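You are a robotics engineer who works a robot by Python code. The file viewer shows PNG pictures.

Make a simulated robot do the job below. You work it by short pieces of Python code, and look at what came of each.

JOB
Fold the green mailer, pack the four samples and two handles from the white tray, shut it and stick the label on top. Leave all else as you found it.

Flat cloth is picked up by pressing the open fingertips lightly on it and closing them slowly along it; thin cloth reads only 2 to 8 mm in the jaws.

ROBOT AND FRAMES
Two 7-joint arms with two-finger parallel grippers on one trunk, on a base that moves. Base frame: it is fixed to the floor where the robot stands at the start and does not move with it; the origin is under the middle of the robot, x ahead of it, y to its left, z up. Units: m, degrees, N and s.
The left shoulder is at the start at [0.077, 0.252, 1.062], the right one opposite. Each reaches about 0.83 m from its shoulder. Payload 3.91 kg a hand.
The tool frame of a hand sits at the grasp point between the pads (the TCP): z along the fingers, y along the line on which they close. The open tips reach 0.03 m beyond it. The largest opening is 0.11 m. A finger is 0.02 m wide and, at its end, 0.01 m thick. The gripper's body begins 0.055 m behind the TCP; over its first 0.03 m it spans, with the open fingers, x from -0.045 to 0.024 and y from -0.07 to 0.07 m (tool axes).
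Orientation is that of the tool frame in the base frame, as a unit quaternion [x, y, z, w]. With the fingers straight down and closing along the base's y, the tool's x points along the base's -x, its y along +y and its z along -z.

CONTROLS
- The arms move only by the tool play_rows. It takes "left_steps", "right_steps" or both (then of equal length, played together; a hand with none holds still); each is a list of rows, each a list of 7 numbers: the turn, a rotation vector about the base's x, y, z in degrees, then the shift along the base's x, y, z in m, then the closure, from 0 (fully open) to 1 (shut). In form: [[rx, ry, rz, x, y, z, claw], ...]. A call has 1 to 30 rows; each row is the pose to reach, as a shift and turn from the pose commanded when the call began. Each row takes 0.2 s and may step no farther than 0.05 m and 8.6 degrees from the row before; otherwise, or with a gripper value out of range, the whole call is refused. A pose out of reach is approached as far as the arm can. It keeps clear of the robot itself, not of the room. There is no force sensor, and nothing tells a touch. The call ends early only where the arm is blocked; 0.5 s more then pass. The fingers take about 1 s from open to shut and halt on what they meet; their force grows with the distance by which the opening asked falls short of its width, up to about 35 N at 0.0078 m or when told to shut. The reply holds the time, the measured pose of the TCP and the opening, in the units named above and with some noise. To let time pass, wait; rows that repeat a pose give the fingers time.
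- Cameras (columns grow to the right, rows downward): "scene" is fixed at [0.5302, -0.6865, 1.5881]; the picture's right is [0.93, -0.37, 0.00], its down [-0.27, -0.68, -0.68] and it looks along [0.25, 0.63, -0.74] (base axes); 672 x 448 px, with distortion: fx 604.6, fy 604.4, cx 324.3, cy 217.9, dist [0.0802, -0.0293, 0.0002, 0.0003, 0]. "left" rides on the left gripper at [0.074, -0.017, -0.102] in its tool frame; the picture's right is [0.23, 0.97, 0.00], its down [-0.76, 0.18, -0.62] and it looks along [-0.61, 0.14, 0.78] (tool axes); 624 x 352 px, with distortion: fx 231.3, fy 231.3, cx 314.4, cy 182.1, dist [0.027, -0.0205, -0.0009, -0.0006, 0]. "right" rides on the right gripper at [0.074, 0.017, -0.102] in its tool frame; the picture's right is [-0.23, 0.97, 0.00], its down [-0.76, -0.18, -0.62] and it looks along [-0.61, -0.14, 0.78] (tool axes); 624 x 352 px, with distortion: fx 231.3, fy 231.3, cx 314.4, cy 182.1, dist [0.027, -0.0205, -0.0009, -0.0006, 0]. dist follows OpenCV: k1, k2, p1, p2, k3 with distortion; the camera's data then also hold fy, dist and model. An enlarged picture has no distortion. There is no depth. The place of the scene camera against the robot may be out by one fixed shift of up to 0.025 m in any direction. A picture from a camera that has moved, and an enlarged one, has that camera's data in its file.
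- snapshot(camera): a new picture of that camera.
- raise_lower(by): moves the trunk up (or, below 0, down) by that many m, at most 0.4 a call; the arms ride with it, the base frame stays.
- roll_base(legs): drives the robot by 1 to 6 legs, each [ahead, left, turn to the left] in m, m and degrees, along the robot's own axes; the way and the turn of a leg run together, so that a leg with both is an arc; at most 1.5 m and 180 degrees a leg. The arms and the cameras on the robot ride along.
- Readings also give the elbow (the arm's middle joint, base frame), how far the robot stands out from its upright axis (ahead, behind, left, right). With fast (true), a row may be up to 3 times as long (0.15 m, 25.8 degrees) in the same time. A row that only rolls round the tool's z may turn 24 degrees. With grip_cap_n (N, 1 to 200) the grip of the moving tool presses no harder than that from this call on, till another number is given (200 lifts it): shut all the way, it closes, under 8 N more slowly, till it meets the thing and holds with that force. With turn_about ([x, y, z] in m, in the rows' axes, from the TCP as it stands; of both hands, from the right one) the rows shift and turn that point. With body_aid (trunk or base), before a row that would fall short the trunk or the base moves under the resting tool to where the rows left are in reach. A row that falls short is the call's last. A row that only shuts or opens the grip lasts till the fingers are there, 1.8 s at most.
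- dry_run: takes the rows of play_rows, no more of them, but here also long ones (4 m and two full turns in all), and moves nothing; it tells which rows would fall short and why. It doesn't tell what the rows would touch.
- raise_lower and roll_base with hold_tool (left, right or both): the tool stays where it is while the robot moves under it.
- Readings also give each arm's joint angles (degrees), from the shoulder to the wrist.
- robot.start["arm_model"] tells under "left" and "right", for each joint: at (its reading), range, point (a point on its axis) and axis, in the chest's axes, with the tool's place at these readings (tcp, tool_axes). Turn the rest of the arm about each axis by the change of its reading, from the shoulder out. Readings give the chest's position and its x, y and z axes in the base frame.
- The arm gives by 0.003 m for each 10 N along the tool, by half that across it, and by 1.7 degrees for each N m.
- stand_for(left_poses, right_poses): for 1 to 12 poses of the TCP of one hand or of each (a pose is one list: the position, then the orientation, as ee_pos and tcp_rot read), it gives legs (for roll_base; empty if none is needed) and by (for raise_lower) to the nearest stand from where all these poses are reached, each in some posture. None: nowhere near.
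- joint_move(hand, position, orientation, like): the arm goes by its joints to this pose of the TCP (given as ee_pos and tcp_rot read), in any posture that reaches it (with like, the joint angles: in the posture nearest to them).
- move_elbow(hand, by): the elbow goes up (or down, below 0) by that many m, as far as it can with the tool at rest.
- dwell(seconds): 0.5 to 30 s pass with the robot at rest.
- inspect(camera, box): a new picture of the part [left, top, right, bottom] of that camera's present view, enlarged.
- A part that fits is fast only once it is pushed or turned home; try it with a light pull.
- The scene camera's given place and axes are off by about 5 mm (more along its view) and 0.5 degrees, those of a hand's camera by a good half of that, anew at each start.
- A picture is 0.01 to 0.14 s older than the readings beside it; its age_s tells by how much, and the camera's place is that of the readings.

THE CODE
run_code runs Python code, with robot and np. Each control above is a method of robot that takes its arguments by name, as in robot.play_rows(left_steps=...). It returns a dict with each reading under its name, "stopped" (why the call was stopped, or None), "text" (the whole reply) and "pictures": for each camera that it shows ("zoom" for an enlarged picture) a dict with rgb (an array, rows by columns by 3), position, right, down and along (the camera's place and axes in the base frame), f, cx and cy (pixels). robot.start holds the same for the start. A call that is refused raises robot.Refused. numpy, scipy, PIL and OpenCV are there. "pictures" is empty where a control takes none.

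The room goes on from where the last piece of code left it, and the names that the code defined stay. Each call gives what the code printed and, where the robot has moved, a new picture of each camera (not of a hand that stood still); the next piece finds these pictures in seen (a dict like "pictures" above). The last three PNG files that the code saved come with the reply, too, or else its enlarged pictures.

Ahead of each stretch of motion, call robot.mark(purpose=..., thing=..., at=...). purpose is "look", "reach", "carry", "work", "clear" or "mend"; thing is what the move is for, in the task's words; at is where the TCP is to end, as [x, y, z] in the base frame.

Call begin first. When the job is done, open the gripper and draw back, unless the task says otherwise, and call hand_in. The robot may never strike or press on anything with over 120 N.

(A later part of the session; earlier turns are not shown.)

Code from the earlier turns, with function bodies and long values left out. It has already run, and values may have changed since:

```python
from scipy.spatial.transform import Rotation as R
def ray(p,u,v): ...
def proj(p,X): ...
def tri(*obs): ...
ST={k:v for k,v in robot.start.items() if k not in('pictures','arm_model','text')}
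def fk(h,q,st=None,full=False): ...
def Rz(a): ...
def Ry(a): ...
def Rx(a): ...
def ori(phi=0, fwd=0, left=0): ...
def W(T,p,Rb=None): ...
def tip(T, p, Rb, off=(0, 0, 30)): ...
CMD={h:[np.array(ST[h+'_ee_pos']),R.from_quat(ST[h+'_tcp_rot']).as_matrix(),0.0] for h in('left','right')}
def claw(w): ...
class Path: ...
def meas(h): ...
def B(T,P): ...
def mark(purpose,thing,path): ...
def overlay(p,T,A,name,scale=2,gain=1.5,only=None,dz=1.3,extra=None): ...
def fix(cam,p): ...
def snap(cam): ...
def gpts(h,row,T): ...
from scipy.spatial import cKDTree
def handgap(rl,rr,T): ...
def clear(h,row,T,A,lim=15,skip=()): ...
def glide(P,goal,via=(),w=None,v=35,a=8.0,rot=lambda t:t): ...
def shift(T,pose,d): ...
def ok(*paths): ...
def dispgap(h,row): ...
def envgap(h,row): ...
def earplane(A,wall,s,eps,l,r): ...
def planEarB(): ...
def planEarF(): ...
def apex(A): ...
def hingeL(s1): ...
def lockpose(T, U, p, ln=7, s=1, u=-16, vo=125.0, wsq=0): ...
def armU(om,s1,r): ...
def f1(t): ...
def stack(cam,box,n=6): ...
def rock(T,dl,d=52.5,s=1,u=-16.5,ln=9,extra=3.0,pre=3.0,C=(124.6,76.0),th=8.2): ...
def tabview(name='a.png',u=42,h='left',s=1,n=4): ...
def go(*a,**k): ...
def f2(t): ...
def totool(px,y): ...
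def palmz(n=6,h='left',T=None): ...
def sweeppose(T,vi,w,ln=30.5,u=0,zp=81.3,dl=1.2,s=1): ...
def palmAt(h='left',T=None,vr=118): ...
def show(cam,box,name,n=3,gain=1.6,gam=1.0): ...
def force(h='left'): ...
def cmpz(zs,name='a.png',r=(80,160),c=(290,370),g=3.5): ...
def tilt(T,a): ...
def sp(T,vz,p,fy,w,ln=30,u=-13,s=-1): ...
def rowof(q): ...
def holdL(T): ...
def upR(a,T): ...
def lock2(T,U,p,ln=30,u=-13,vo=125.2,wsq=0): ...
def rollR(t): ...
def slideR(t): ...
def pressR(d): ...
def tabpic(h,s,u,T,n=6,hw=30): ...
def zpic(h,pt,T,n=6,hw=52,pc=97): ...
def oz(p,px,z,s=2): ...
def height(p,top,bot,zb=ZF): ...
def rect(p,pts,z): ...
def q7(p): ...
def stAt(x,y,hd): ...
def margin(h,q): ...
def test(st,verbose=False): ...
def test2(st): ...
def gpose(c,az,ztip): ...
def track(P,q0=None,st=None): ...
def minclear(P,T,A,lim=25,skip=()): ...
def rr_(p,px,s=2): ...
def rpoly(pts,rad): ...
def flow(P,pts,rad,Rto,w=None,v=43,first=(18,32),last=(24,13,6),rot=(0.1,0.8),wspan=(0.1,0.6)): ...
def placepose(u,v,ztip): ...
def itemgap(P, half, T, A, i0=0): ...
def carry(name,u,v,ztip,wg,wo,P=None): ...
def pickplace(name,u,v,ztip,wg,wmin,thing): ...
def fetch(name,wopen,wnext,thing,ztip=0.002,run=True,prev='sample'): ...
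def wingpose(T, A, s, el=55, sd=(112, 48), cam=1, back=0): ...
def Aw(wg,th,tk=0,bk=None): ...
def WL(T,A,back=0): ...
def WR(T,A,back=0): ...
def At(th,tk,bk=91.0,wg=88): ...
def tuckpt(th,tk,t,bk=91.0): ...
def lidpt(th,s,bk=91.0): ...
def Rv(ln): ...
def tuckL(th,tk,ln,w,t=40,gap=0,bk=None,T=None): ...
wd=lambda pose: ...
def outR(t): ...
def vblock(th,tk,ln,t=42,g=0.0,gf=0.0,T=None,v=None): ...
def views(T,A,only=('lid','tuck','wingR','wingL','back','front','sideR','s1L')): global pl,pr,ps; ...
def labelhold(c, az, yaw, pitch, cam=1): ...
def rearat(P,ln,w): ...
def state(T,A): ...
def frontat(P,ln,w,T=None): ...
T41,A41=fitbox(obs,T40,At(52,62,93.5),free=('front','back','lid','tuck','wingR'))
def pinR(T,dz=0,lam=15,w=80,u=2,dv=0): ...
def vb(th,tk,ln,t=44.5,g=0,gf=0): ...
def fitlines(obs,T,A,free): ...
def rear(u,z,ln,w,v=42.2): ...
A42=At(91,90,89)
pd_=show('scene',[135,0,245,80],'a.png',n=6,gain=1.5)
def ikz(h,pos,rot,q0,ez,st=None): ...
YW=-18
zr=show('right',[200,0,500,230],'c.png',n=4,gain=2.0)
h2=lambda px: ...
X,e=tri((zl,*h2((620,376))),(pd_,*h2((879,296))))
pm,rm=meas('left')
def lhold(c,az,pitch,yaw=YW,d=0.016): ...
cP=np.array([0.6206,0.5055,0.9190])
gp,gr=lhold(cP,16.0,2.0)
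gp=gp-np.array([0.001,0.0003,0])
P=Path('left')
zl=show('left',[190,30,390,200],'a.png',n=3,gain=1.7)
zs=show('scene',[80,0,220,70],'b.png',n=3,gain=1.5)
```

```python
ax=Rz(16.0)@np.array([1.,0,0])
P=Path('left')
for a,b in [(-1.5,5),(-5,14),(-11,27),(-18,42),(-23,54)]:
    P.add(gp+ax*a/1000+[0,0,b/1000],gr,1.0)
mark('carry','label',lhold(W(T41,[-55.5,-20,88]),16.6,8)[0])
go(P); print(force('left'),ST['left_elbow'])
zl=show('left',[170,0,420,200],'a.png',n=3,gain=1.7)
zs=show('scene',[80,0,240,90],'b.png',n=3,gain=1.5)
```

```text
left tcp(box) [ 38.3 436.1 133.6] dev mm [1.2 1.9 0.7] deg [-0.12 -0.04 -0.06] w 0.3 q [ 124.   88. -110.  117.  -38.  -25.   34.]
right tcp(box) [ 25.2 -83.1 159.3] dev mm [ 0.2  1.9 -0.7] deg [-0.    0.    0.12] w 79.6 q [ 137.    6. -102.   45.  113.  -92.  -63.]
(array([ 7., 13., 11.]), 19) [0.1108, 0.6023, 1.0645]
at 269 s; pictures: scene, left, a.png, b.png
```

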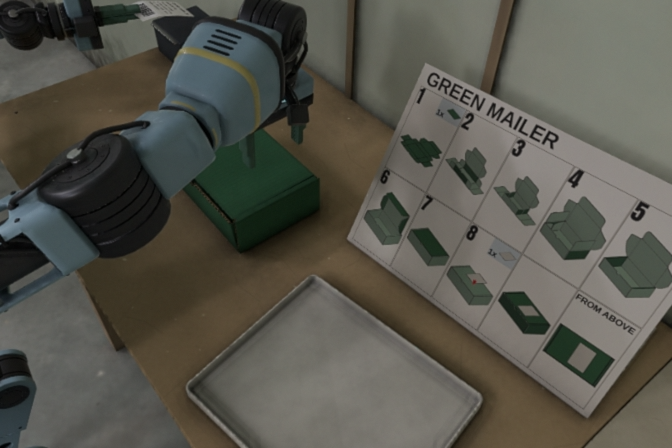

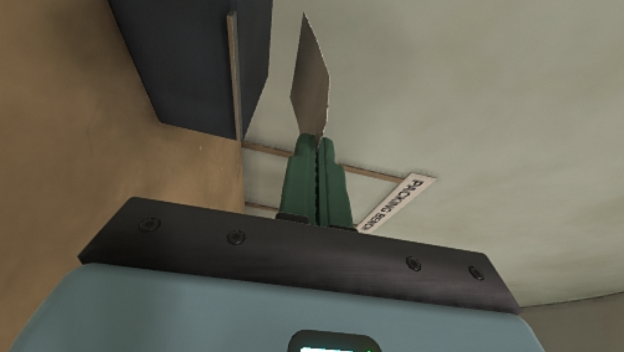

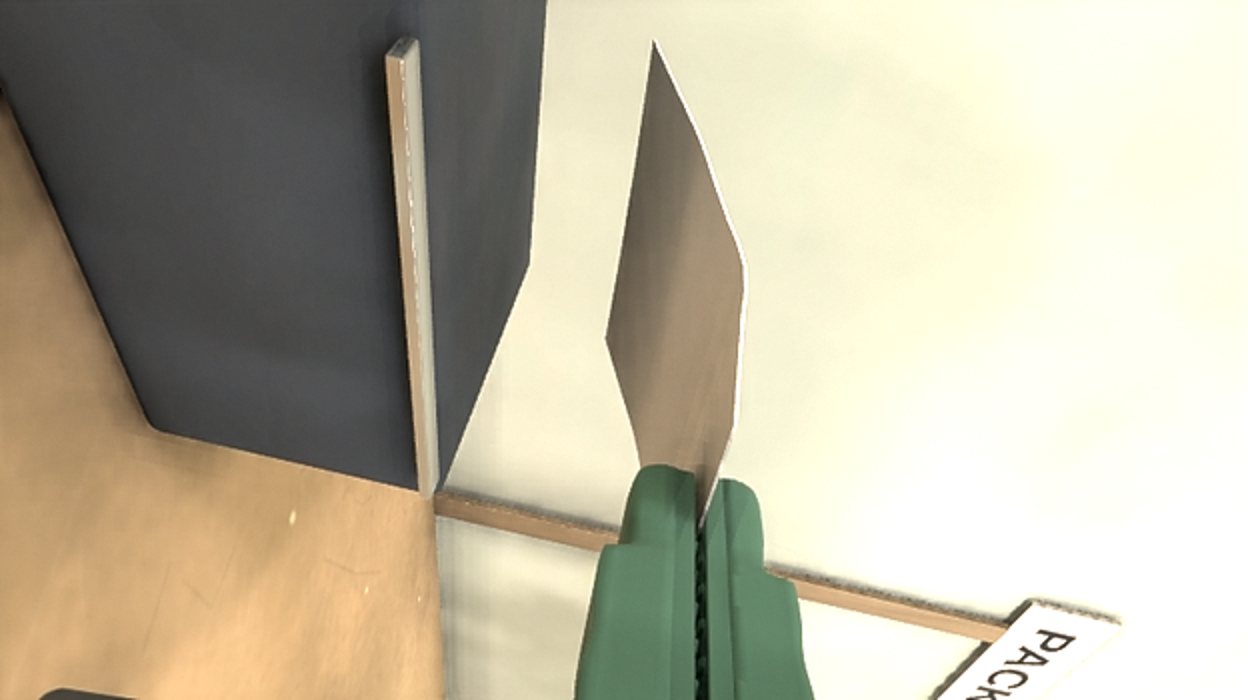

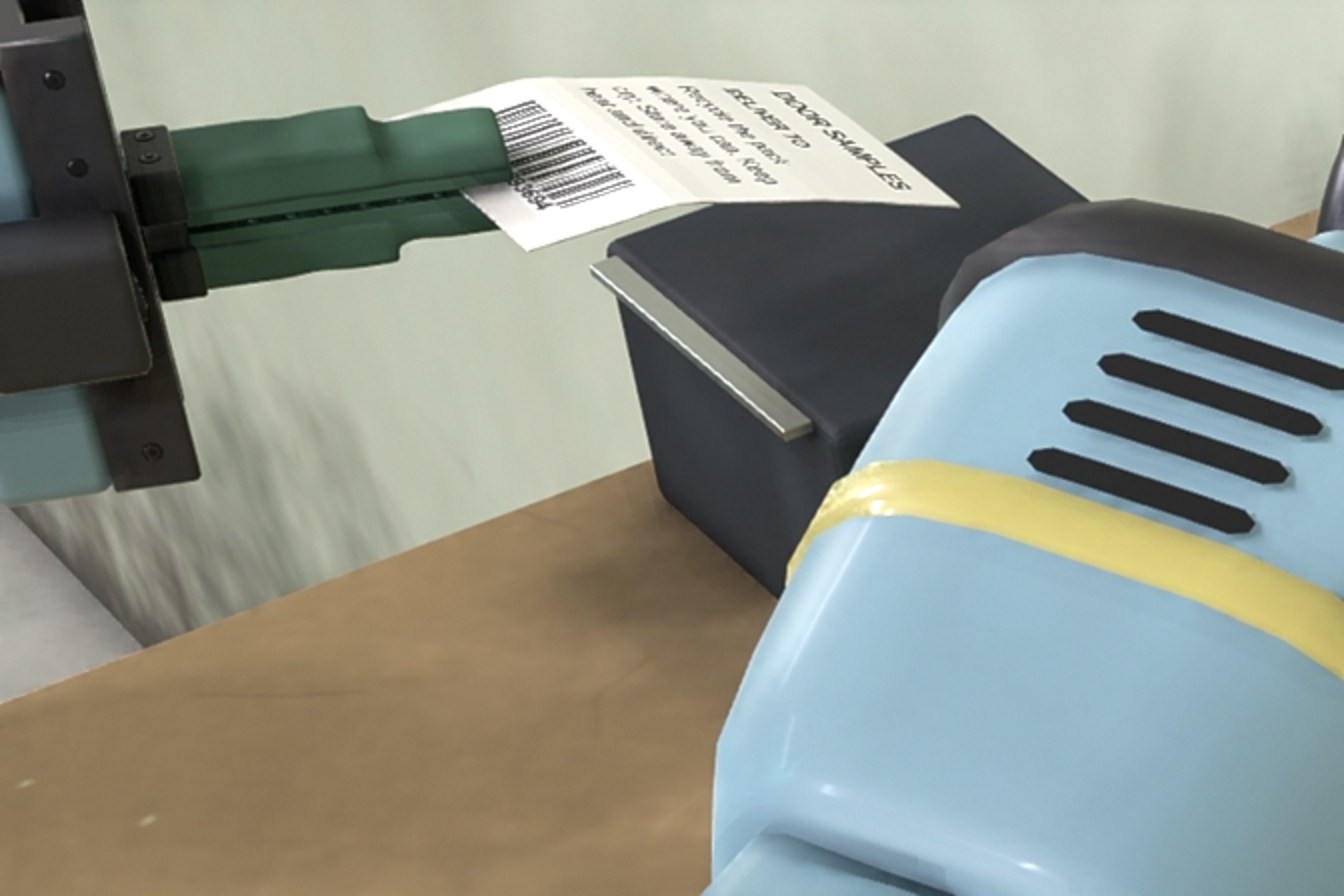

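```python
pm,rm=meas('left')
Rl=rm@(gr.T@Rz(16.0)@Ry(2.0)); cl=pm+rm@(gr.T@(cP-np.array([0.001,0.0003,0])-gp))
def inlab(X): return (Rl.T@(X-cl)*1000).round(1)
LAB={}
for nm,a,b in(('BL',(654,40),(805,84)),('BR',(606,339),(960,207)),('h1L',(746,263),(530,78))):
    X,e=tri((zl,*h2(a)),(zs,*h2(b))); LAB[nm]=rm.T@(X-pm); print(nm,X.round(4),inlab(X),np.round(np.array(e)*1000,1))
def onv(p,px,v):
    o,d=ray(p,*h2(px)); n=Rl[:,1]; t=((cl-o)@n+v/1000)/(d@n); return o+d*t
for nm,px,v in(('FR',(528,251),-38),('h1R',(678,203),-38),('h2R',(820,201),-38),('BR',(960,207),-38),('h1L',(530,78),38),('h2L',(668,76),38),('BL',(805,84),38)):
    print(nm,inlab(onv(zs,px,v)))
print(ST['left_joint angles'])
```

```text
BL [0.6923 0.5665 0.9477] [109.3  37.1 -22.2] [0.4 0.4]
BR [0.7136 0.4937 0.9472] [109.9 -38.7 -22.8] [0.1 0.1]
h1L [0.6249 0.547  0.9727] [38.4 36.9  0.4] [0.1 0.1]
FR [  0.1 -38.   -0.4]
h1R [ 38.5 -38.   -0.2]
h2R [ 74.1 -38.  -10.5]
BR [110.3 -38.  -23.1]
h1L [38.8 38.  -0.3]
h2L [74.  38.  -9.9]
BL [109.8  38.  -22.3]
[124.5, 88.0, -109.9, 116.7, -38.1, -24.8, 34.3]
at 269 s; pictures: none, as the robot has not moved
```

```python
OFF=np.array([-0.3,-1.6,0.0])
def lpose(u,z,pitch,v=-20): return lhold(W(T41,np.array([u,v,z])+OFF),16.6,pitch)
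def labpts(row,shape=((0,0),(38.3,0),(74,-10.3),(110,-22.6))):
    Rl_=row[1]@(gr.T@Rz(16.0)@Ry(2.0)); c_=row[0]+row[1]@(gr.T@(cP-np.array([0.001,0.0003,0])-gp))
    return np.array([c_+Rl_@np.array([a,s*38,b])/1000 for s in(1,-1) for a,b in shape])
tg=lpose(-50,118,2)
P=Path('left')
mid1=P.cur[0]+np.array([0,-0.10,0.02]); mid2=tg[0]+np.array([-0.012,0.07,0.028])
flow(P,[mid1,mid2,tg[0]],0.06,tg[1],v=42,first=(14,28),last=(24,13,6))
print(len(P.rows))
for r_ in P.rows: 
    lp=np.array([B(T41,x) for x in labpts(r_)]); print(B(T41,r_[0]).round(0),lp[:,2].min().round(0),clear('left',r_,T41,A42,25),round(handgap(r_,tuple(CMD['right']),T41)), round(cKDTree(np.concatenate(list(gpts('right',tuple(CMD['right']),T41).values()))).query(lp)[0].min()))
def minnorm(P,q0):
    q=np.array(q0,float); out=[]
    for rr in P.rows:
        for _ in range(4):
            p,r_,P_,A_=fk(P.h,q,full=True); J=np.r_[np.cross(A_,p-P_).T,A_.T]; e=np.r_[rr[0]-p,R.from_matrix(rr[1]@r_.T).as_rotvec()]
            q=q+np.degrees(np.linalg.pinv(J)@e)
        out.append((q.round(0),fk(P.h,q,full=True)[2][3].round(2)))
    return out
for o in minnorm(P,ST['left_joint angles'])[::3]+minnorm(P,ST['left_joint angles'])[-1:]: print(o)
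print(ok(P))
```

```text
Traceback (most recent call last):
  File "code239", line 9, in <module>
    flow(P,[mid1,mid2,tg[0]],0.06,tg[1],v=42,first=(14,28),last=(24,13,6))
    ~~~~^^^^^^^^^^^^^^^^^^^^^^^^^^^^^^^^^^^^^^^^^^^^^^^^^^^^^^^^^^^^^^^^^^
  File "code169", line 11, in flow
    p0,r0,c0=P.cur; f,L=rpoly([p0]+list(pts),rad); L*=1000
                        ~~~~~^^^^^^^^^^^^^^^^^^^^
  File "code169", line 4, in rpoly
    for a,b,c,r_ in zip(pts,pts[1:],pts[2:],rad):
                    ~~~^^^^^^^^^^^^^^^^^^^^^^^^^
TypeError: 'float' object is not iterable
at 269 s; pictures: none, as the robot has not moved
```

```python
P=Path('left')
flow(P,[mid1,mid2,tg[0]],[0.06,0.05],tg[1],v=42,first=(14,28),last=(24,13,6))
print(len(P.rows))
KRH=cKDTree(np.concatenate(list(gpts('right',tuple(CMD['right']),T41).values())))
for r_ in P.rows: 
    lp=np.array([B(T41,x) for x in labpts(r_)]); print(B(T41,r_[0]).round(0),lp[:,2].min().round(0),clear('left',r_,T41,A42,25),round(handgap(r_,tuple(CMD['right']),T41)), round(KRH.query(lp)[0].min()))
def minnorm(P,q0):
    q=np.array(q0,float); out=[]
    for rr in P.rows:
        for _ in range(4):
            p,r_,P_,A_=fk(P.h,q,full=True); J=np.r_[np.cross(A_,p-P_).T,A_.T]; e=np.r_[rr[0]-p,R.from_matrix(rr[1]@r_.T).as_rotvec()]
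            q=q+np.degrees(np.linalg.pinv(J)@e)
        out.append((q.round(0),fk(P.h,q,full=True)[2][3].round(2)))
    return out
mn=minnorm(P,ST['left_joint angles'])
for o in mn[::3]+mn[-1:]: print(o)
print(ok(P))
```

```text
Traceback (most recent call last):
  File "code240", line 2, in <module>
    flow(P,[mid1,mid2,tg[0]],[0.06,0.05],tg[1],v=42,first=(14,28),last=(24,13,6))
    ~~~~^^^^^^^^^^^^^^^^^^^^^^^^^^^^^^^^^^^^^^^^^^^^^^^^^^^^^^^^^^^^^^^^^^^^^^^^^
  File "code169", line 11, in flow
    p0,r0,c0=P.cur; f,L=rpoly([p0]+list(pts),rad); L*=1000
                        ~~~~~^^^^^^^^^^^^^^^^^^^^
  File "code169", line 5, in rpoly
    r1=min(r_[0],np.linalg.norm(a-b)); r2=min(r_[1],np.linalg.norm(c-b))
           ~~^^^
TypeError: 'float' object is not subscriptable
at 269 s; pictures: none, as the robot has not moved
```

```python
P=Path('left')
flow(P,[mid1,mid2,tg[0]],[(0.08,0.08),(0.08,0.06)],tg[1],v=42,first=(14,28),last=(24,13,6))
print(len(P.rows))
KRH=cKDTree(np.concatenate(list(gpts('right',tuple(CMD['right']),T41).values())))
for r_ in P.rows: 
    lp=np.array([B(T41,x) for x in labpts(r_)]); print(B(T41,r_[0]).round(0),lp[:,2].min().round(0),clear('left',r_,T41,A42,25),round(handgap(r_,tuple(CMD['right']),T41)), round(KRH.query(lp)[0].min()))
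def minnorm(P,q0):
    q=np.array(q0,float); out=[]
    for rr in P.rows:
        for _ in range(4):
            p,r_,P_,A_=fk(P.h,q,full=True); J=np.r_[np.cross(A_,p-P_).T,A_.T]; e=np.r_[rr[0]-p,R.from_matrix(rr[1]@r_.T).as_rotvec()]
            q=q+np.degrees(np.linalg.pinv(J)@e)
        out.append((q.round(0),fk(P.h,q,full=True)[2][3].round(2)))
    return out
mn=minnorm(P,ST['left_joint angles'])
for o in mn[::3]+mn[-1:]: print(o)
print(ok(P))
```

```text
15
[ 33. 421. 136.] 109.0 {} 447 427
[ 25. 395. 141.] 114.0 {} 421 400
[ 15. 359. 146.] 119.0 {} 386 364
[  6. 322. 150.] 123.0 {} 352 327
[ -3. 285. 151.] 124.0 {} 317 292
[-12. 249. 151.] 124.0 {} 281 256
[-20. 212. 150.] 123.0 {} 246 222
[-28. 175. 149.] 122.0 {} 211 189
[-36. 138. 148.] 121.0 {} 178 157
[-44. 101. 146.] 119.0 {'body/front': 22.1, 'body/efL': 24.1, 'body/sideL': 22.9} 147 126
[-52.  64. 141.] 115.0 {'body/front': 19.2} 118 91
[-58.  28. 133.] 106.0 {'body/front': 21.2} 82 54
[-61.   5. 125.] 99.0 {'body/front': 23.8} 60 32
[-62.  -7. 121.] 94.0 {} 48 22
[-63. -12. 118.] 92.0 {} 43 19
(array([ 125.,   87., -110.,  119.,  -34.,  -27.,   30.]), array([0.12, 0.6 , 1.06]))
(array([ 126.,   77., -110.,  130.,  -19.,  -47.,   17.]), array([0.17, 0.6 , 1.07]))
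(array([ 124.,   57., -109.,  134.,  -14.,  -70.,   14.]), array([0.28, 0.55, 1.07]))
(array([ 121.,   35., -106.,  129.,   -9.,  -87.,   13.]), array([0.38, 0.47, 1.06]))
(array([ 117.,   16., -104.,  117.,   -8.,  -94.,   13.]), array([0.42, 0.37, 1.04]))
(array([ 116.,   13., -104.,  114.,   -8.,  -94.,   13.]), array([0.43, 0.35, 1.03]))
True
at 269 s; pictures: scene
```

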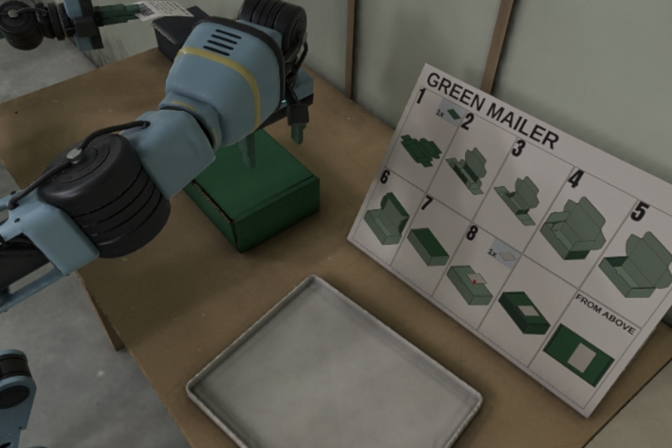

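```python
mark('carry','label',P)
go(P); print(force('left'),ST['left_elbow'])
zl=show('left',[170,0,420,200],'a.png',n=3,gain=1.7)
zr=show('right',[200,0,500,230],'c.png',n=3,gain=1.8)
pm,rm=meas('left'); lp=labpts((pm,rm)); print(np.array([B(T41,x) for x in lp]).round(1))
print((proj(zl,lp)*2).round(0).tolist()); print((proj(zr,lp)*2).round(0).tolist())
```

```text
left tcp(box) [-62.4 -11.2 117.4] dev mm [ 0.4  1.1 -1. ] deg [ 0.1   0.07 -0.15] w 0.3 q [ 120.   13. -107.  114.   -6.  -94.   16.]
right tcp(box) [ 25.2 -83.1 159.7] dev mm [ 0.2  1.9 -0.3] deg [-0.    0.    0.12] w 79.6 q [ 138.    6. -102.   44.  113.  -92.  -63.]
(array([ 3.,  8., -0.]), 8) [0.4326, 0.3526, 1.0494]
[[-49.8  17.5 117. ]
 [-11.5  17.4 115.6]
 [ 23.8  17.3 104. ]
 [ 59.4  17.2  90.4]
 [-50.  -58.5 116.9]
 [-11.7 -58.6 115.5]
 [ 23.6 -58.7 103.9]
 [ 59.1 -58.8  90.3]]
[[734.0, 423.0], [746.0, 261.0], [701.0, 136.0], [655.0, 35.0], [640.0, 690.0], [659.0, 551.0], [634.0, 437.0], [606.0, 340.0]]
[[826.0, 629.0], [699.0, 645.0], [586.0, 634.0], [484.0, 621.0], [849.0, 422.0], [685.0, 451.0], [542.0, 452.0], [418.0, 448.0]]
at 272 s; pictures: scene, left, a.png, c.png
```

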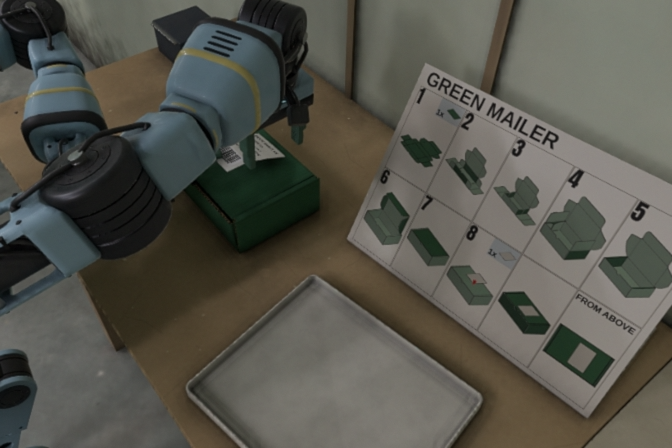

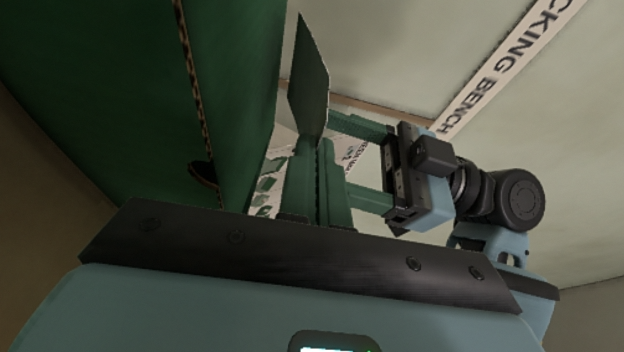

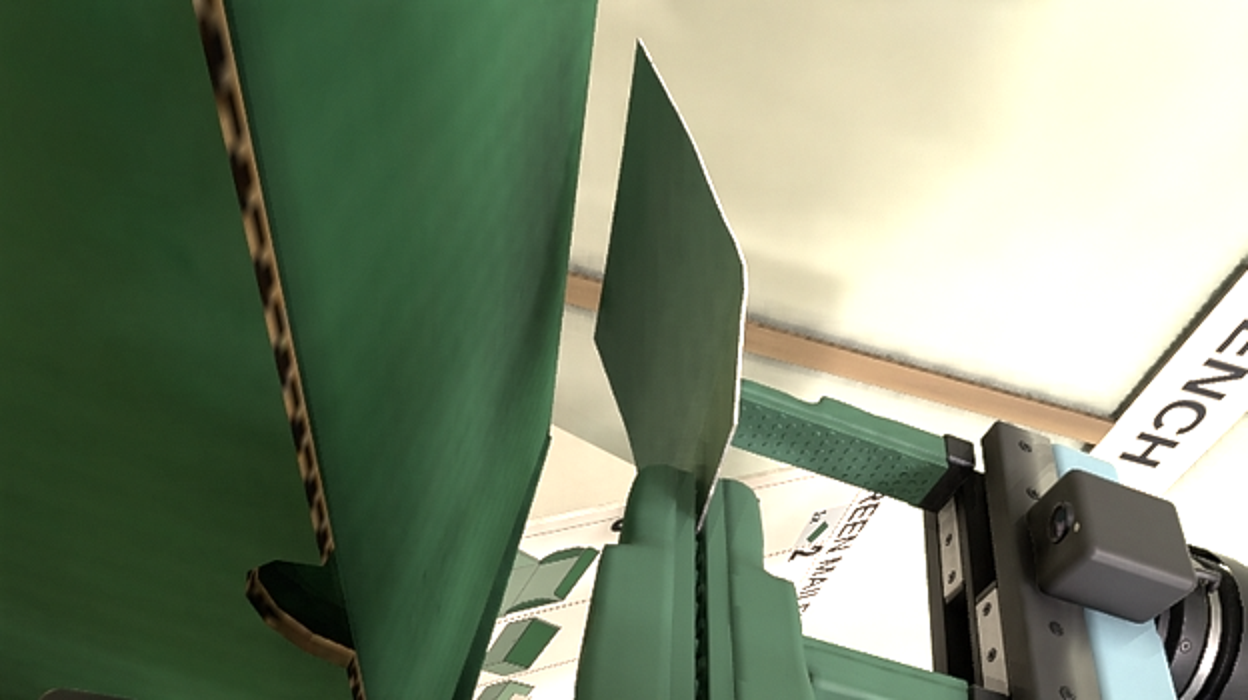

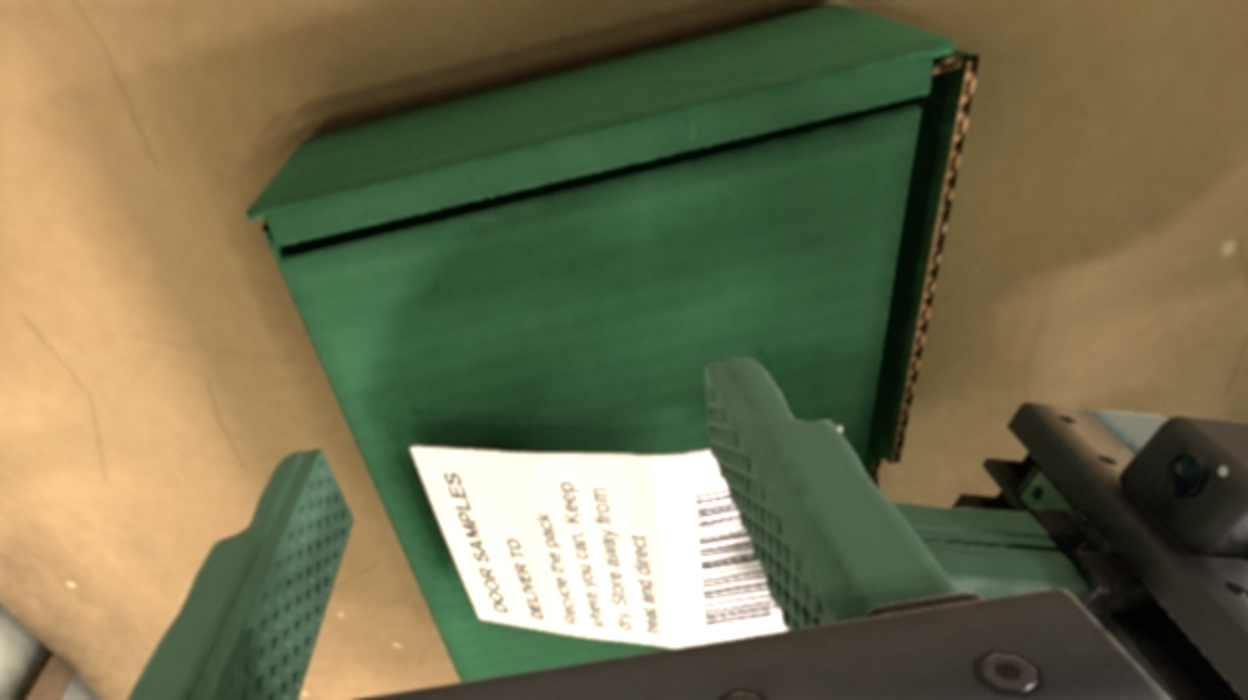

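```python
for nm,a,b in(('BR',(595,340),(411,446)),('BL',(639,39),(479,619))):
    X,e=tri((zl,*h2(a)),(zr,*h2(b))); print(nm,B(T41,X).round(1),np.round(np.array(e)*1000,1))
P=Path('left')
for u,z,pt in [(-50,112,2),(-50.2,106,2.5),(-51.5,101,5),(-53,96,8),(-54.2,92.5,10),(-54.6,91,11)]:
    P.add(*lpose(u,z,pt),1.0)
print(clear('left',P.rows[-1],T41,A42,15),envgap('left',P.rows[-1]))
OFR=np.array([-0.2,-2.0,0])
def pressR(u,z,v=-20,w=0): return (*tip(T41,np.array([u,v,z])+OFR,ori(-90)),claw(w))
PR=Path('right'); g=pressR(40,104)
glide(PR,g[:2],via=[shift(T41,g[:2],[0,-8,26])[0]],w=0,v=16)
print(len(PR.rows),track(PR)[-1],minclear(PR,T41,A42,25),[round(handgap(a,b,T41)) for a,b in zip(P.rows,PR.rows)])
print([B(T41,r_[0]).round(0).tolist() for r_ in PR.rows])
print(ok(P,PR))
```

```text
BR [ 60.7 -59.8  87.6] [1.2 1.2]
BL [61. 16. 88.] [1.4 1.4]
{'fing/front': 6.3, 'fing/lid': 4.7, 'fing/tuck': 7.4} {'tray': 218, 'card': 216, 'table': np.float64(47.0)}
5 (np.float64(0.0), array([132.,  -9., -94.,  27., 100., -97., -64.])) ({}, {'tray': 191.0, 'card': 92.0, 'table': 104.0}) [36, 37, 44, 53, 64]
[[29.0, -71.0, 159.0], [33.0, -56.0, 158.0], [36.0, -42.0, 154.0], [39.0, -30.0, 146.0], [40.0, -22.0, 134.0]]
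True
at 272 s; pictures: scene
```

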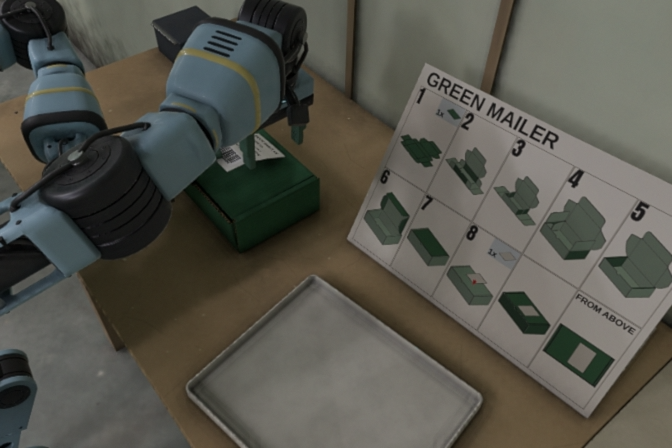

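```python
for lam,fw in((15,0),(20,0),(15,8),(20,8),(12,12)):
    Rm=Rx(lam)@Ry(-fw)@ori(-90); o=[]
    for u,z in((40,104),(40,70),(-36,90)):
        pos,rot=tip(T41,[u,-20,z],Rm,(9,0,30)); q,e,E=ikz('right',pos,rot,ST['right_joint angles'],1.14); o.append((q.round(0).tolist(),round(e,1)))
    print(lam,fw,o)
```

```text
15 0 [([136.0, -2.0, -107.0, 35.0, 126.0, -85.0, -66.0], np.float64(0.0)), ([137.0, -2.0, -120.0, 39.0, 137.0, -78.0, -68.0], np.float64(0.0)), ([135.0, 16.0, -98.0, 73.0, 114.0, -79.0, -45.0], np.float64(0.0))]
20 0 [([136.0, 1.0, -108.0, 38.0, 131.0, -82.0, -67.0], np.float64(0.0)), ([137.0, 1.0, -120.0, 41.0, 142.0, -76.0, -70.0], np.float64(0.0)), ([135.0, 18.0, -100.0, 74.0, 119.0, -75.0, -48.0], np.float64(0.0))]
15 8 [([135.0, 7.0, -99.0, 54.0, 113.0, -77.0, -54.0], np.float64(0.0)), ([136.0, 7.0, -108.0, 56.0, 119.0, -70.0, -55.0], np.float64(0.0)), ([135.0, 20.0, -97.0, 82.0, 106.0, -73.0, -38.0], np.float64(0.0))]
20 8 [([135.0, 10.0, -101.0, 55.0, 118.0, -73.0, -56.0], np.float64(0.0)), ([136.0, 9.0, -109.0, 57.0, 124.0, -66.0, -58.0], np.float64(0.0)), ([136.0, 22.0, -98.0, 83.0, 110.0, -68.0, -40.0], np.float64(0.0))]
12 12 [([135.0, 9.0, -98.0, 60.0, 105.0, -75.0, -49.0], np.float64(0.0)), ([136.0, 9.0, -106.0, 62.0, 110.0, -68.0, -49.0], np.float64(0.0)), ([135.0, 20.0, -96.0, 86.0, 99.0, -73.0, -33.0], np.float64(0.0))]
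at 272 s; pictures: none, as the robot has not moved
```

```python
RP=Rx(12)@Ry(-12)@ori(-90)
def pressR(u,z,v=-20,w=0): return (*tip(T41,np.array([u,v,z])+OFR,RP,(8,8+w/2,30)),claw(w))
PR=Path('right'); g=pressR(40,100)
glide(PR,g[:2],via=[shift(T41,g[:2],[0,-8,28])[0]],w=0,v=13)
print(len(PR.rows),track(PR)[-1],minclear(PR,T41,A42,25),[round(handgap(a,b,T41)) for a,b in zip(P.rows,PR.rows)])
print([B(T41,r_[0]).round(0).tolist() for r_ in PR.rows])
mark('carry','label',P)
go(P,PR); print(force('left'),ST['left_elbow'])
zl=show('left',[170,0,420,200],'a.png',n=3,gain=1.7)
zr=show('right',[150,0,500,230],'c.png',n=3,gain=1.8)
zs=show('scene',[180,110,330,210],'b.png',n=3,gain=1.6)
```

```text
6 (np.float64(0.0), array([128.,   8., -85.,  57.,  94., -82., -50.])) ({}, {'tray': 190.0, 'card': 93.0, 'table': 99.2}) [36, 36, 43, 51, 62, 67]
[[29.0, -73.0, 160.0], [32.0, -60.0, 158.0], [35.0, -48.0, 156.0], [38.0, -37.0, 151.0], [41.0, -27.0, 143.0], [41.0, -21.0, 132.0]]
left tcp(box) [-67.1 -13.2  93.6] dev mm [ 0.  -0.9  0.2] deg [-0.23  0.06 -0.13] w 0.3 q [ 117.   13. -104.  115.    0.  -92.   16.]
right tcp(box) [ 41.6 -20.4 131.5] dev mm [ 0.2  0.3 -0.5] deg [0.19 0.2  0.28] w 0.0 q [ 135.    8. -101.   57.  108.  -73.  -52.]
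(array([-0., -6.,  8.]), 10) [0.4287, 0.3542, 1.0348]
at 274 s; pictures: scene, right, left, a.png, c.png, b.png
```

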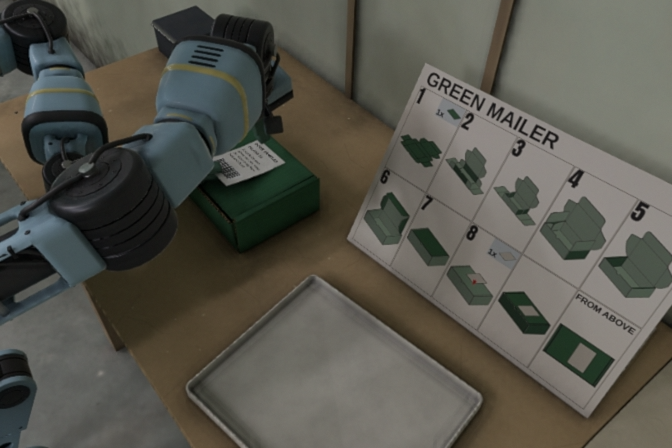

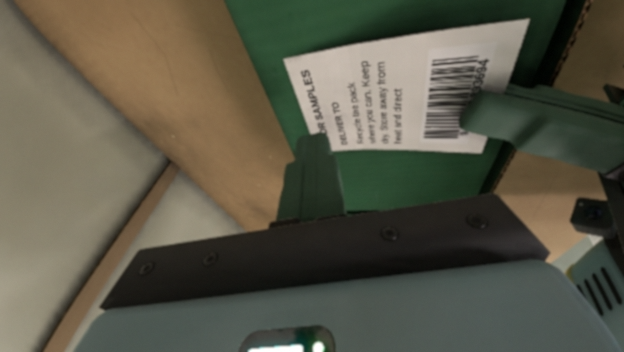

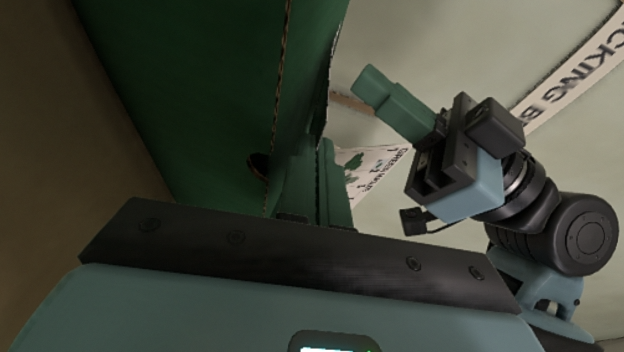

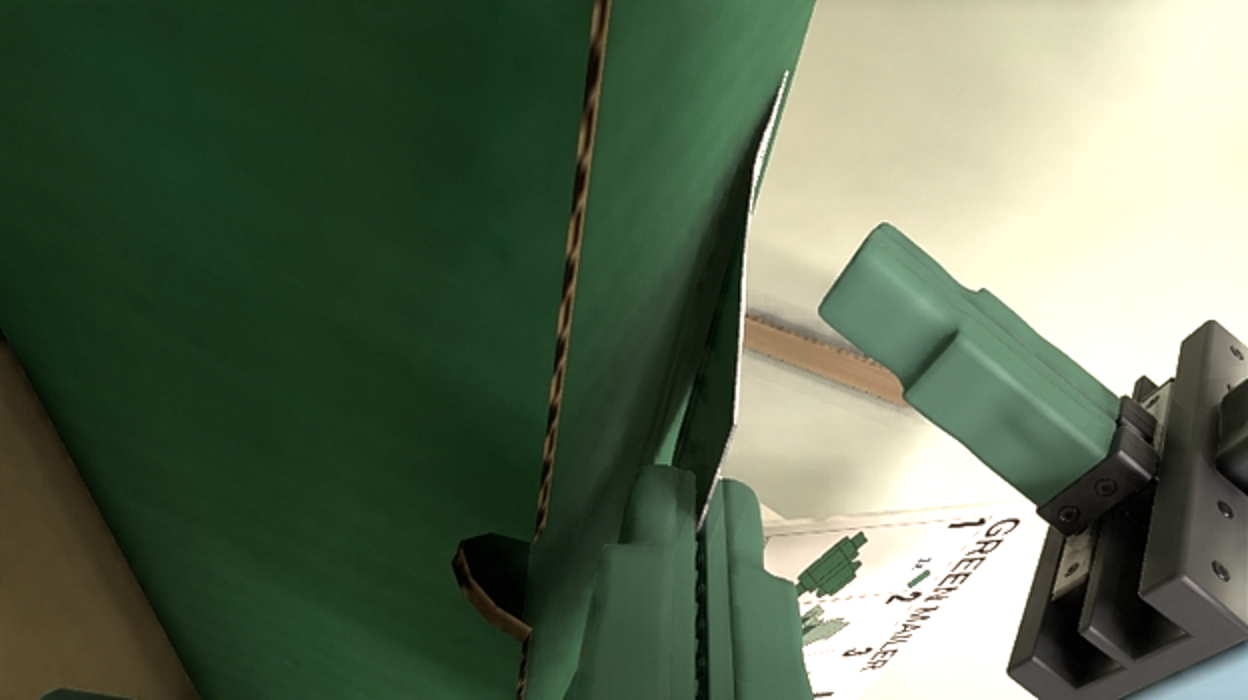

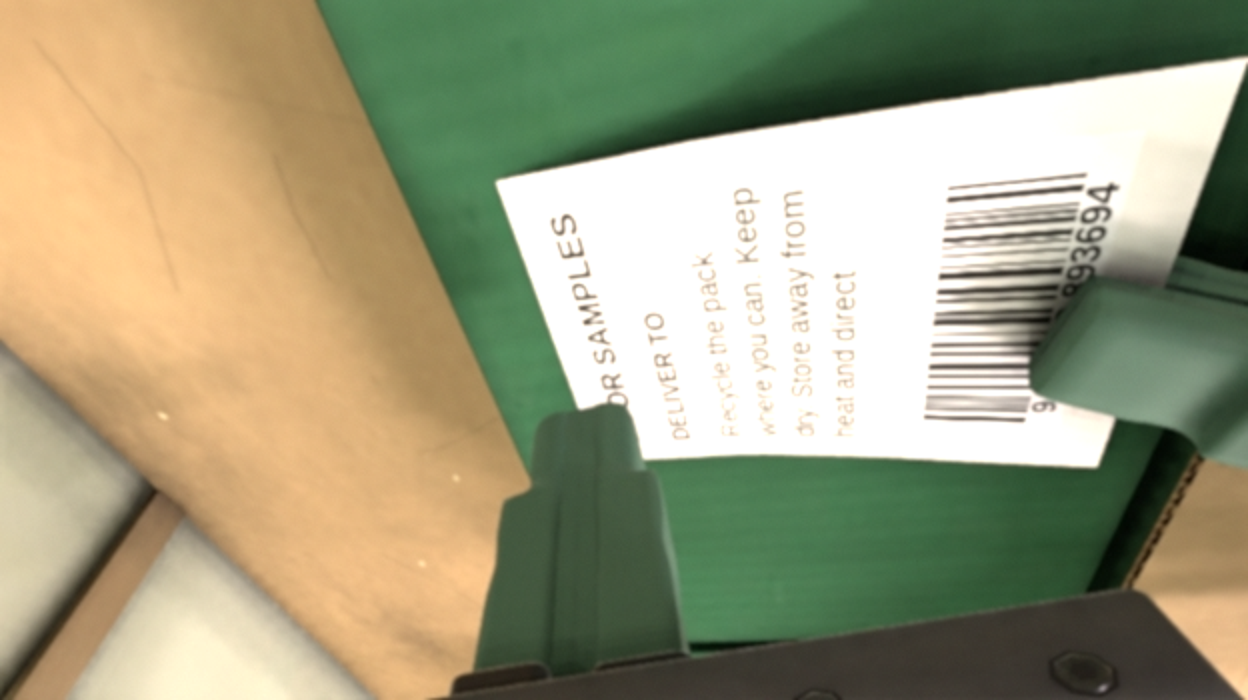

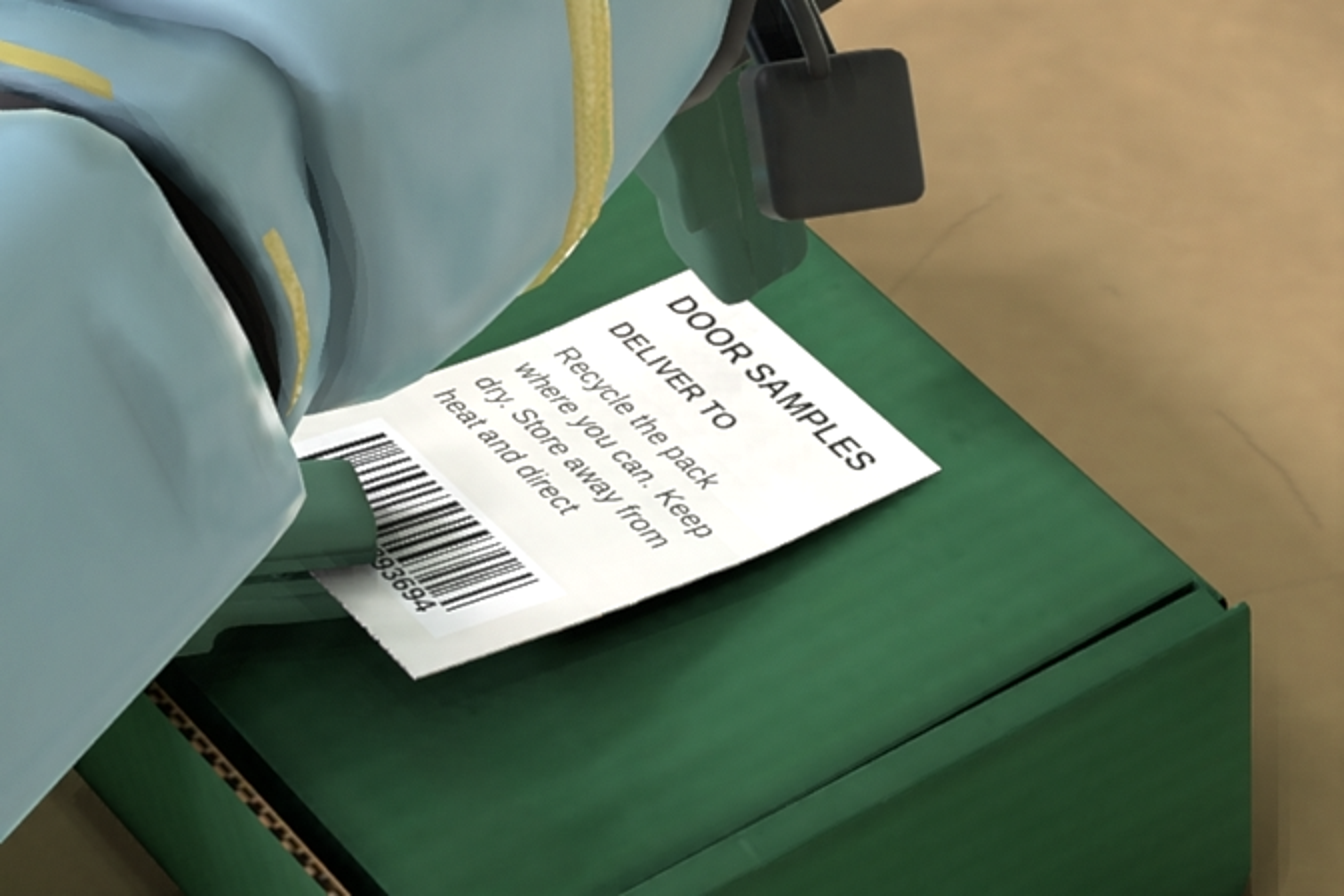

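```python
for nm,a,b in(('BR',(496,181),(941,469)),('FR',(1247,57),(415,679))):
    X,e=tri((zr,*h2(a)),(zs,*h2(b))); print(nm,B(T41,X).round(1),np.round(np.array(e)*1000,1))
OFR=np.array([-0.2,-0.5,0])
PR=Path('right')
for z in (90,81,76,73,70.5): PR.add(*pressR(40,z,v=-21.5))
mark('work','label',PR)
go(PR); print(force('right'),force('left'))
pm,rm=meas('right'); print(B(T41,pm+rm@[0.008,0.008,0.03]))
zl=show('left',[170,0,420,200],'a.png',n=3,gain=1.7)
zs=show('scene',[180,110,330,210],'b.png',n=3,gain=1.6)
```

```text
BR [ 59.  -61.1  77. ] [1. 1.]
FR [-53.7 -60.6  90.6] [0.6 0.6]
left tcp(box) [-66.9 -13.1  94. ] dev mm [ 0.3 -0.8  0.6] deg [-0.16 -0.08 -0.14] w 0.3 q [ 117.   13. -104.  114.    0.  -92.   16.]
right tcp(box) [ 40.5 -20.4 106.6] dev mm [-0.9  0.3  4.1] deg [ 0.32 -0.14  0.18] w 0.0 q [ 133.    8. -102.   58.  107.  -71.  -51.]
(array([-2.,  5., 18.]), 19) (array([ 1., -5., 11.]), 12)
[ 39.013  -21.559   74.5956]
at 275 s; pictures: scene, right, a.png, b.png
```

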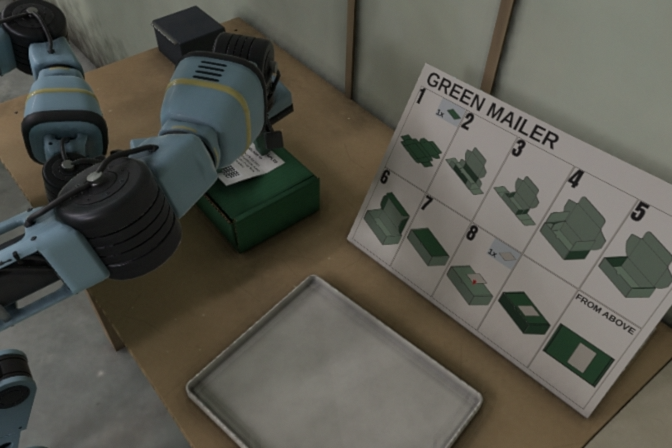

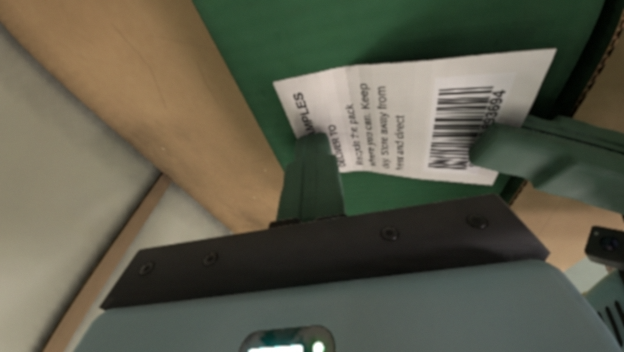

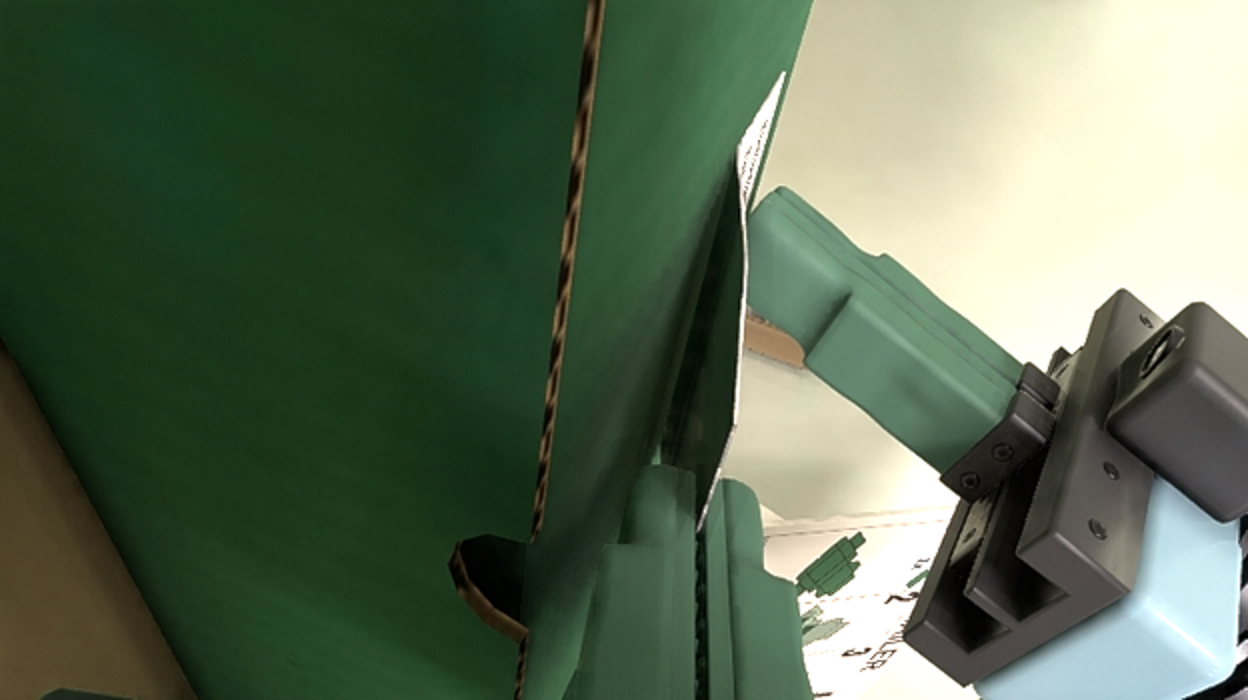

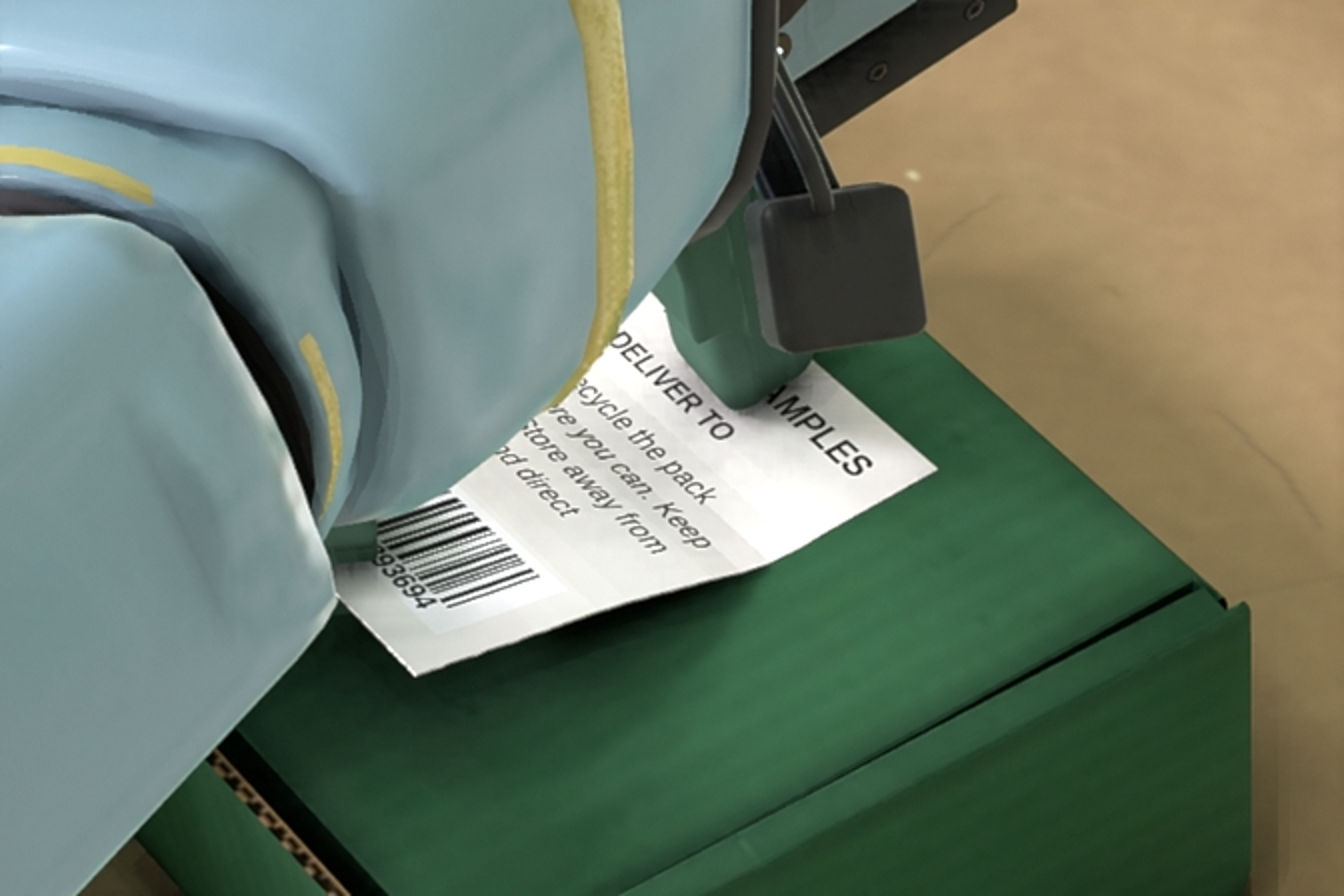

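```python
P=Path('left'); p0,r0,_=P.cur; p0=p0.copy()
P.add(p0+[0,0,0.003],r0,claw(7)); P.add(p0+[0,0,0.0035],r0,claw(7))
for a,b,w in [(8,4,8),(20,5,8),(34,8,10)]: P.add(p0-r0[:,2]*a/1000+[0,0,b/1000],r0,claw(w))
rest=W(T41,[-55,235,185]); rR=T41[:3,:3]@Ry(14)@T41[:3,:3].T@r0
flow(P,[W(T41,[-116,12,130]),W(T41,[-100,100,175]),rest],[(0.02,0.04),(0.05,0.06)],rR,w=110,v=40,first=(20,30),last=(24,12),wspan=(0.35,0.95))
print(len(P.rows))
for r_ in P.rows: print(B(T41,r_[0]).round(0),round(110*(1-r_[2])),clear('left',r_,T41,A42,15),round(handgap(r_,tuple(CMD['right']),T41)),round(dispgap('left',r_)))
mn=minnorm(P,ST['left_joint angles'])
for o in mn[::3]+mn[-1:]: print(o)
print(ok(P))
```

```text
14
[-67. -12.  96.] 7 {'fing/front': 5.8, 'fing/lid': 4.3, 'fing/tuck': 6.9} 41 339
[-67. -12.  97.] 7 {'fing/front': 6.3, 'fing/lid': 4.7, 'fing/tuck': 7.4} 40 339
[-75. -10.  99.] 8 {'fing/front': 6.2, 'fing/lid': 6.5, 'fing/tuck': 7.4} 42 341
[-86.  -6. 102.] 8 {'fing/front': 7.2, 'fing/lid': 10.4, 'fing/tuck': 10.9} 47 346
[-99.  -2. 108.] 10 {'fing/front': 14.2} 52 351
[-109.    8.  122.] 10 {} 55 352
[-112.   32.  139.] 10 {} 61 341
[-107.   64.  156.] 10 {} 74 320
[-99.  97. 169.] 28 {} 97 298
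[-89. 132. 176.] 51 {} 117 277
[-78. 166. 180.] 73 {} 144 255
[-66. 201. 182.] 96 {} 176 230
[-59. 224. 184.] 110 {} 198 208
[-55. 235. 185.] 110 {} 209 198
(array([ 117.,   13., -104.,  115.,    1.,  -93.,   16.]), array([0.43, 0.35, 1.04]))
(array([ 117.,   13., -104.,  118.,    1.,  -96.,   16.]), array([0.43, 0.35, 1.04]))
(array([ 120.,   19., -100.,  130.,    6., -102.,   14.]), array([0.42, 0.38, 1.06]))
(array([125.,  41., -91., 140.,  23., -89.,   8.]), array([0.35, 0.49, 1.09]))
(array([127.,  62., -89., 141.,  31., -72.,  -2.]), array([0.26, 0.57, 1.09]))
(array([127.,  65., -89., 141.,  32., -69.,  -3.]), array([0.24, 0.57, 1.09]))
True
at 275 s; pictures: scene
```

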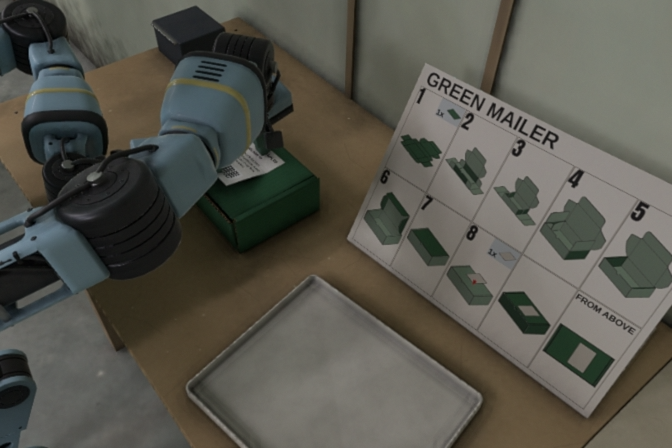

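```python
P5=Path('left')
for r_ in P.rows[:5]: P5.add(*r_)
mark('clear','label',P5)
go(P5); print(force('right'),force('left'))
zl=show('left',[170,0,420,200],'a.png',n=3,gain=1.7)
zs=show('scene',[180,110,330,210],'b.png',n=3,gain=1.4)
```

```text
left tcp(box) [-98.8  -1.7 108.1] dev mm [0.2 0.1 0.5] deg [-0.16 -0.08 -0.14] w 8.6 q [ 118.   14. -103.  121.    1.  -99.   16.]
right tcp(box) [ 40.5 -20.4 106.6] dev mm [-0.9  0.3  4.1] deg [ 0.32 -0.14  0.18] w 0.0 q [ 133.    8. -102.   58.  107.  -70.  -51.]
(array([-2.,  5., 18.]), 19) (array([ 2.,  1., 10.]), 10)
at 276 s; pictures: scene, left, a.png, b.png
```

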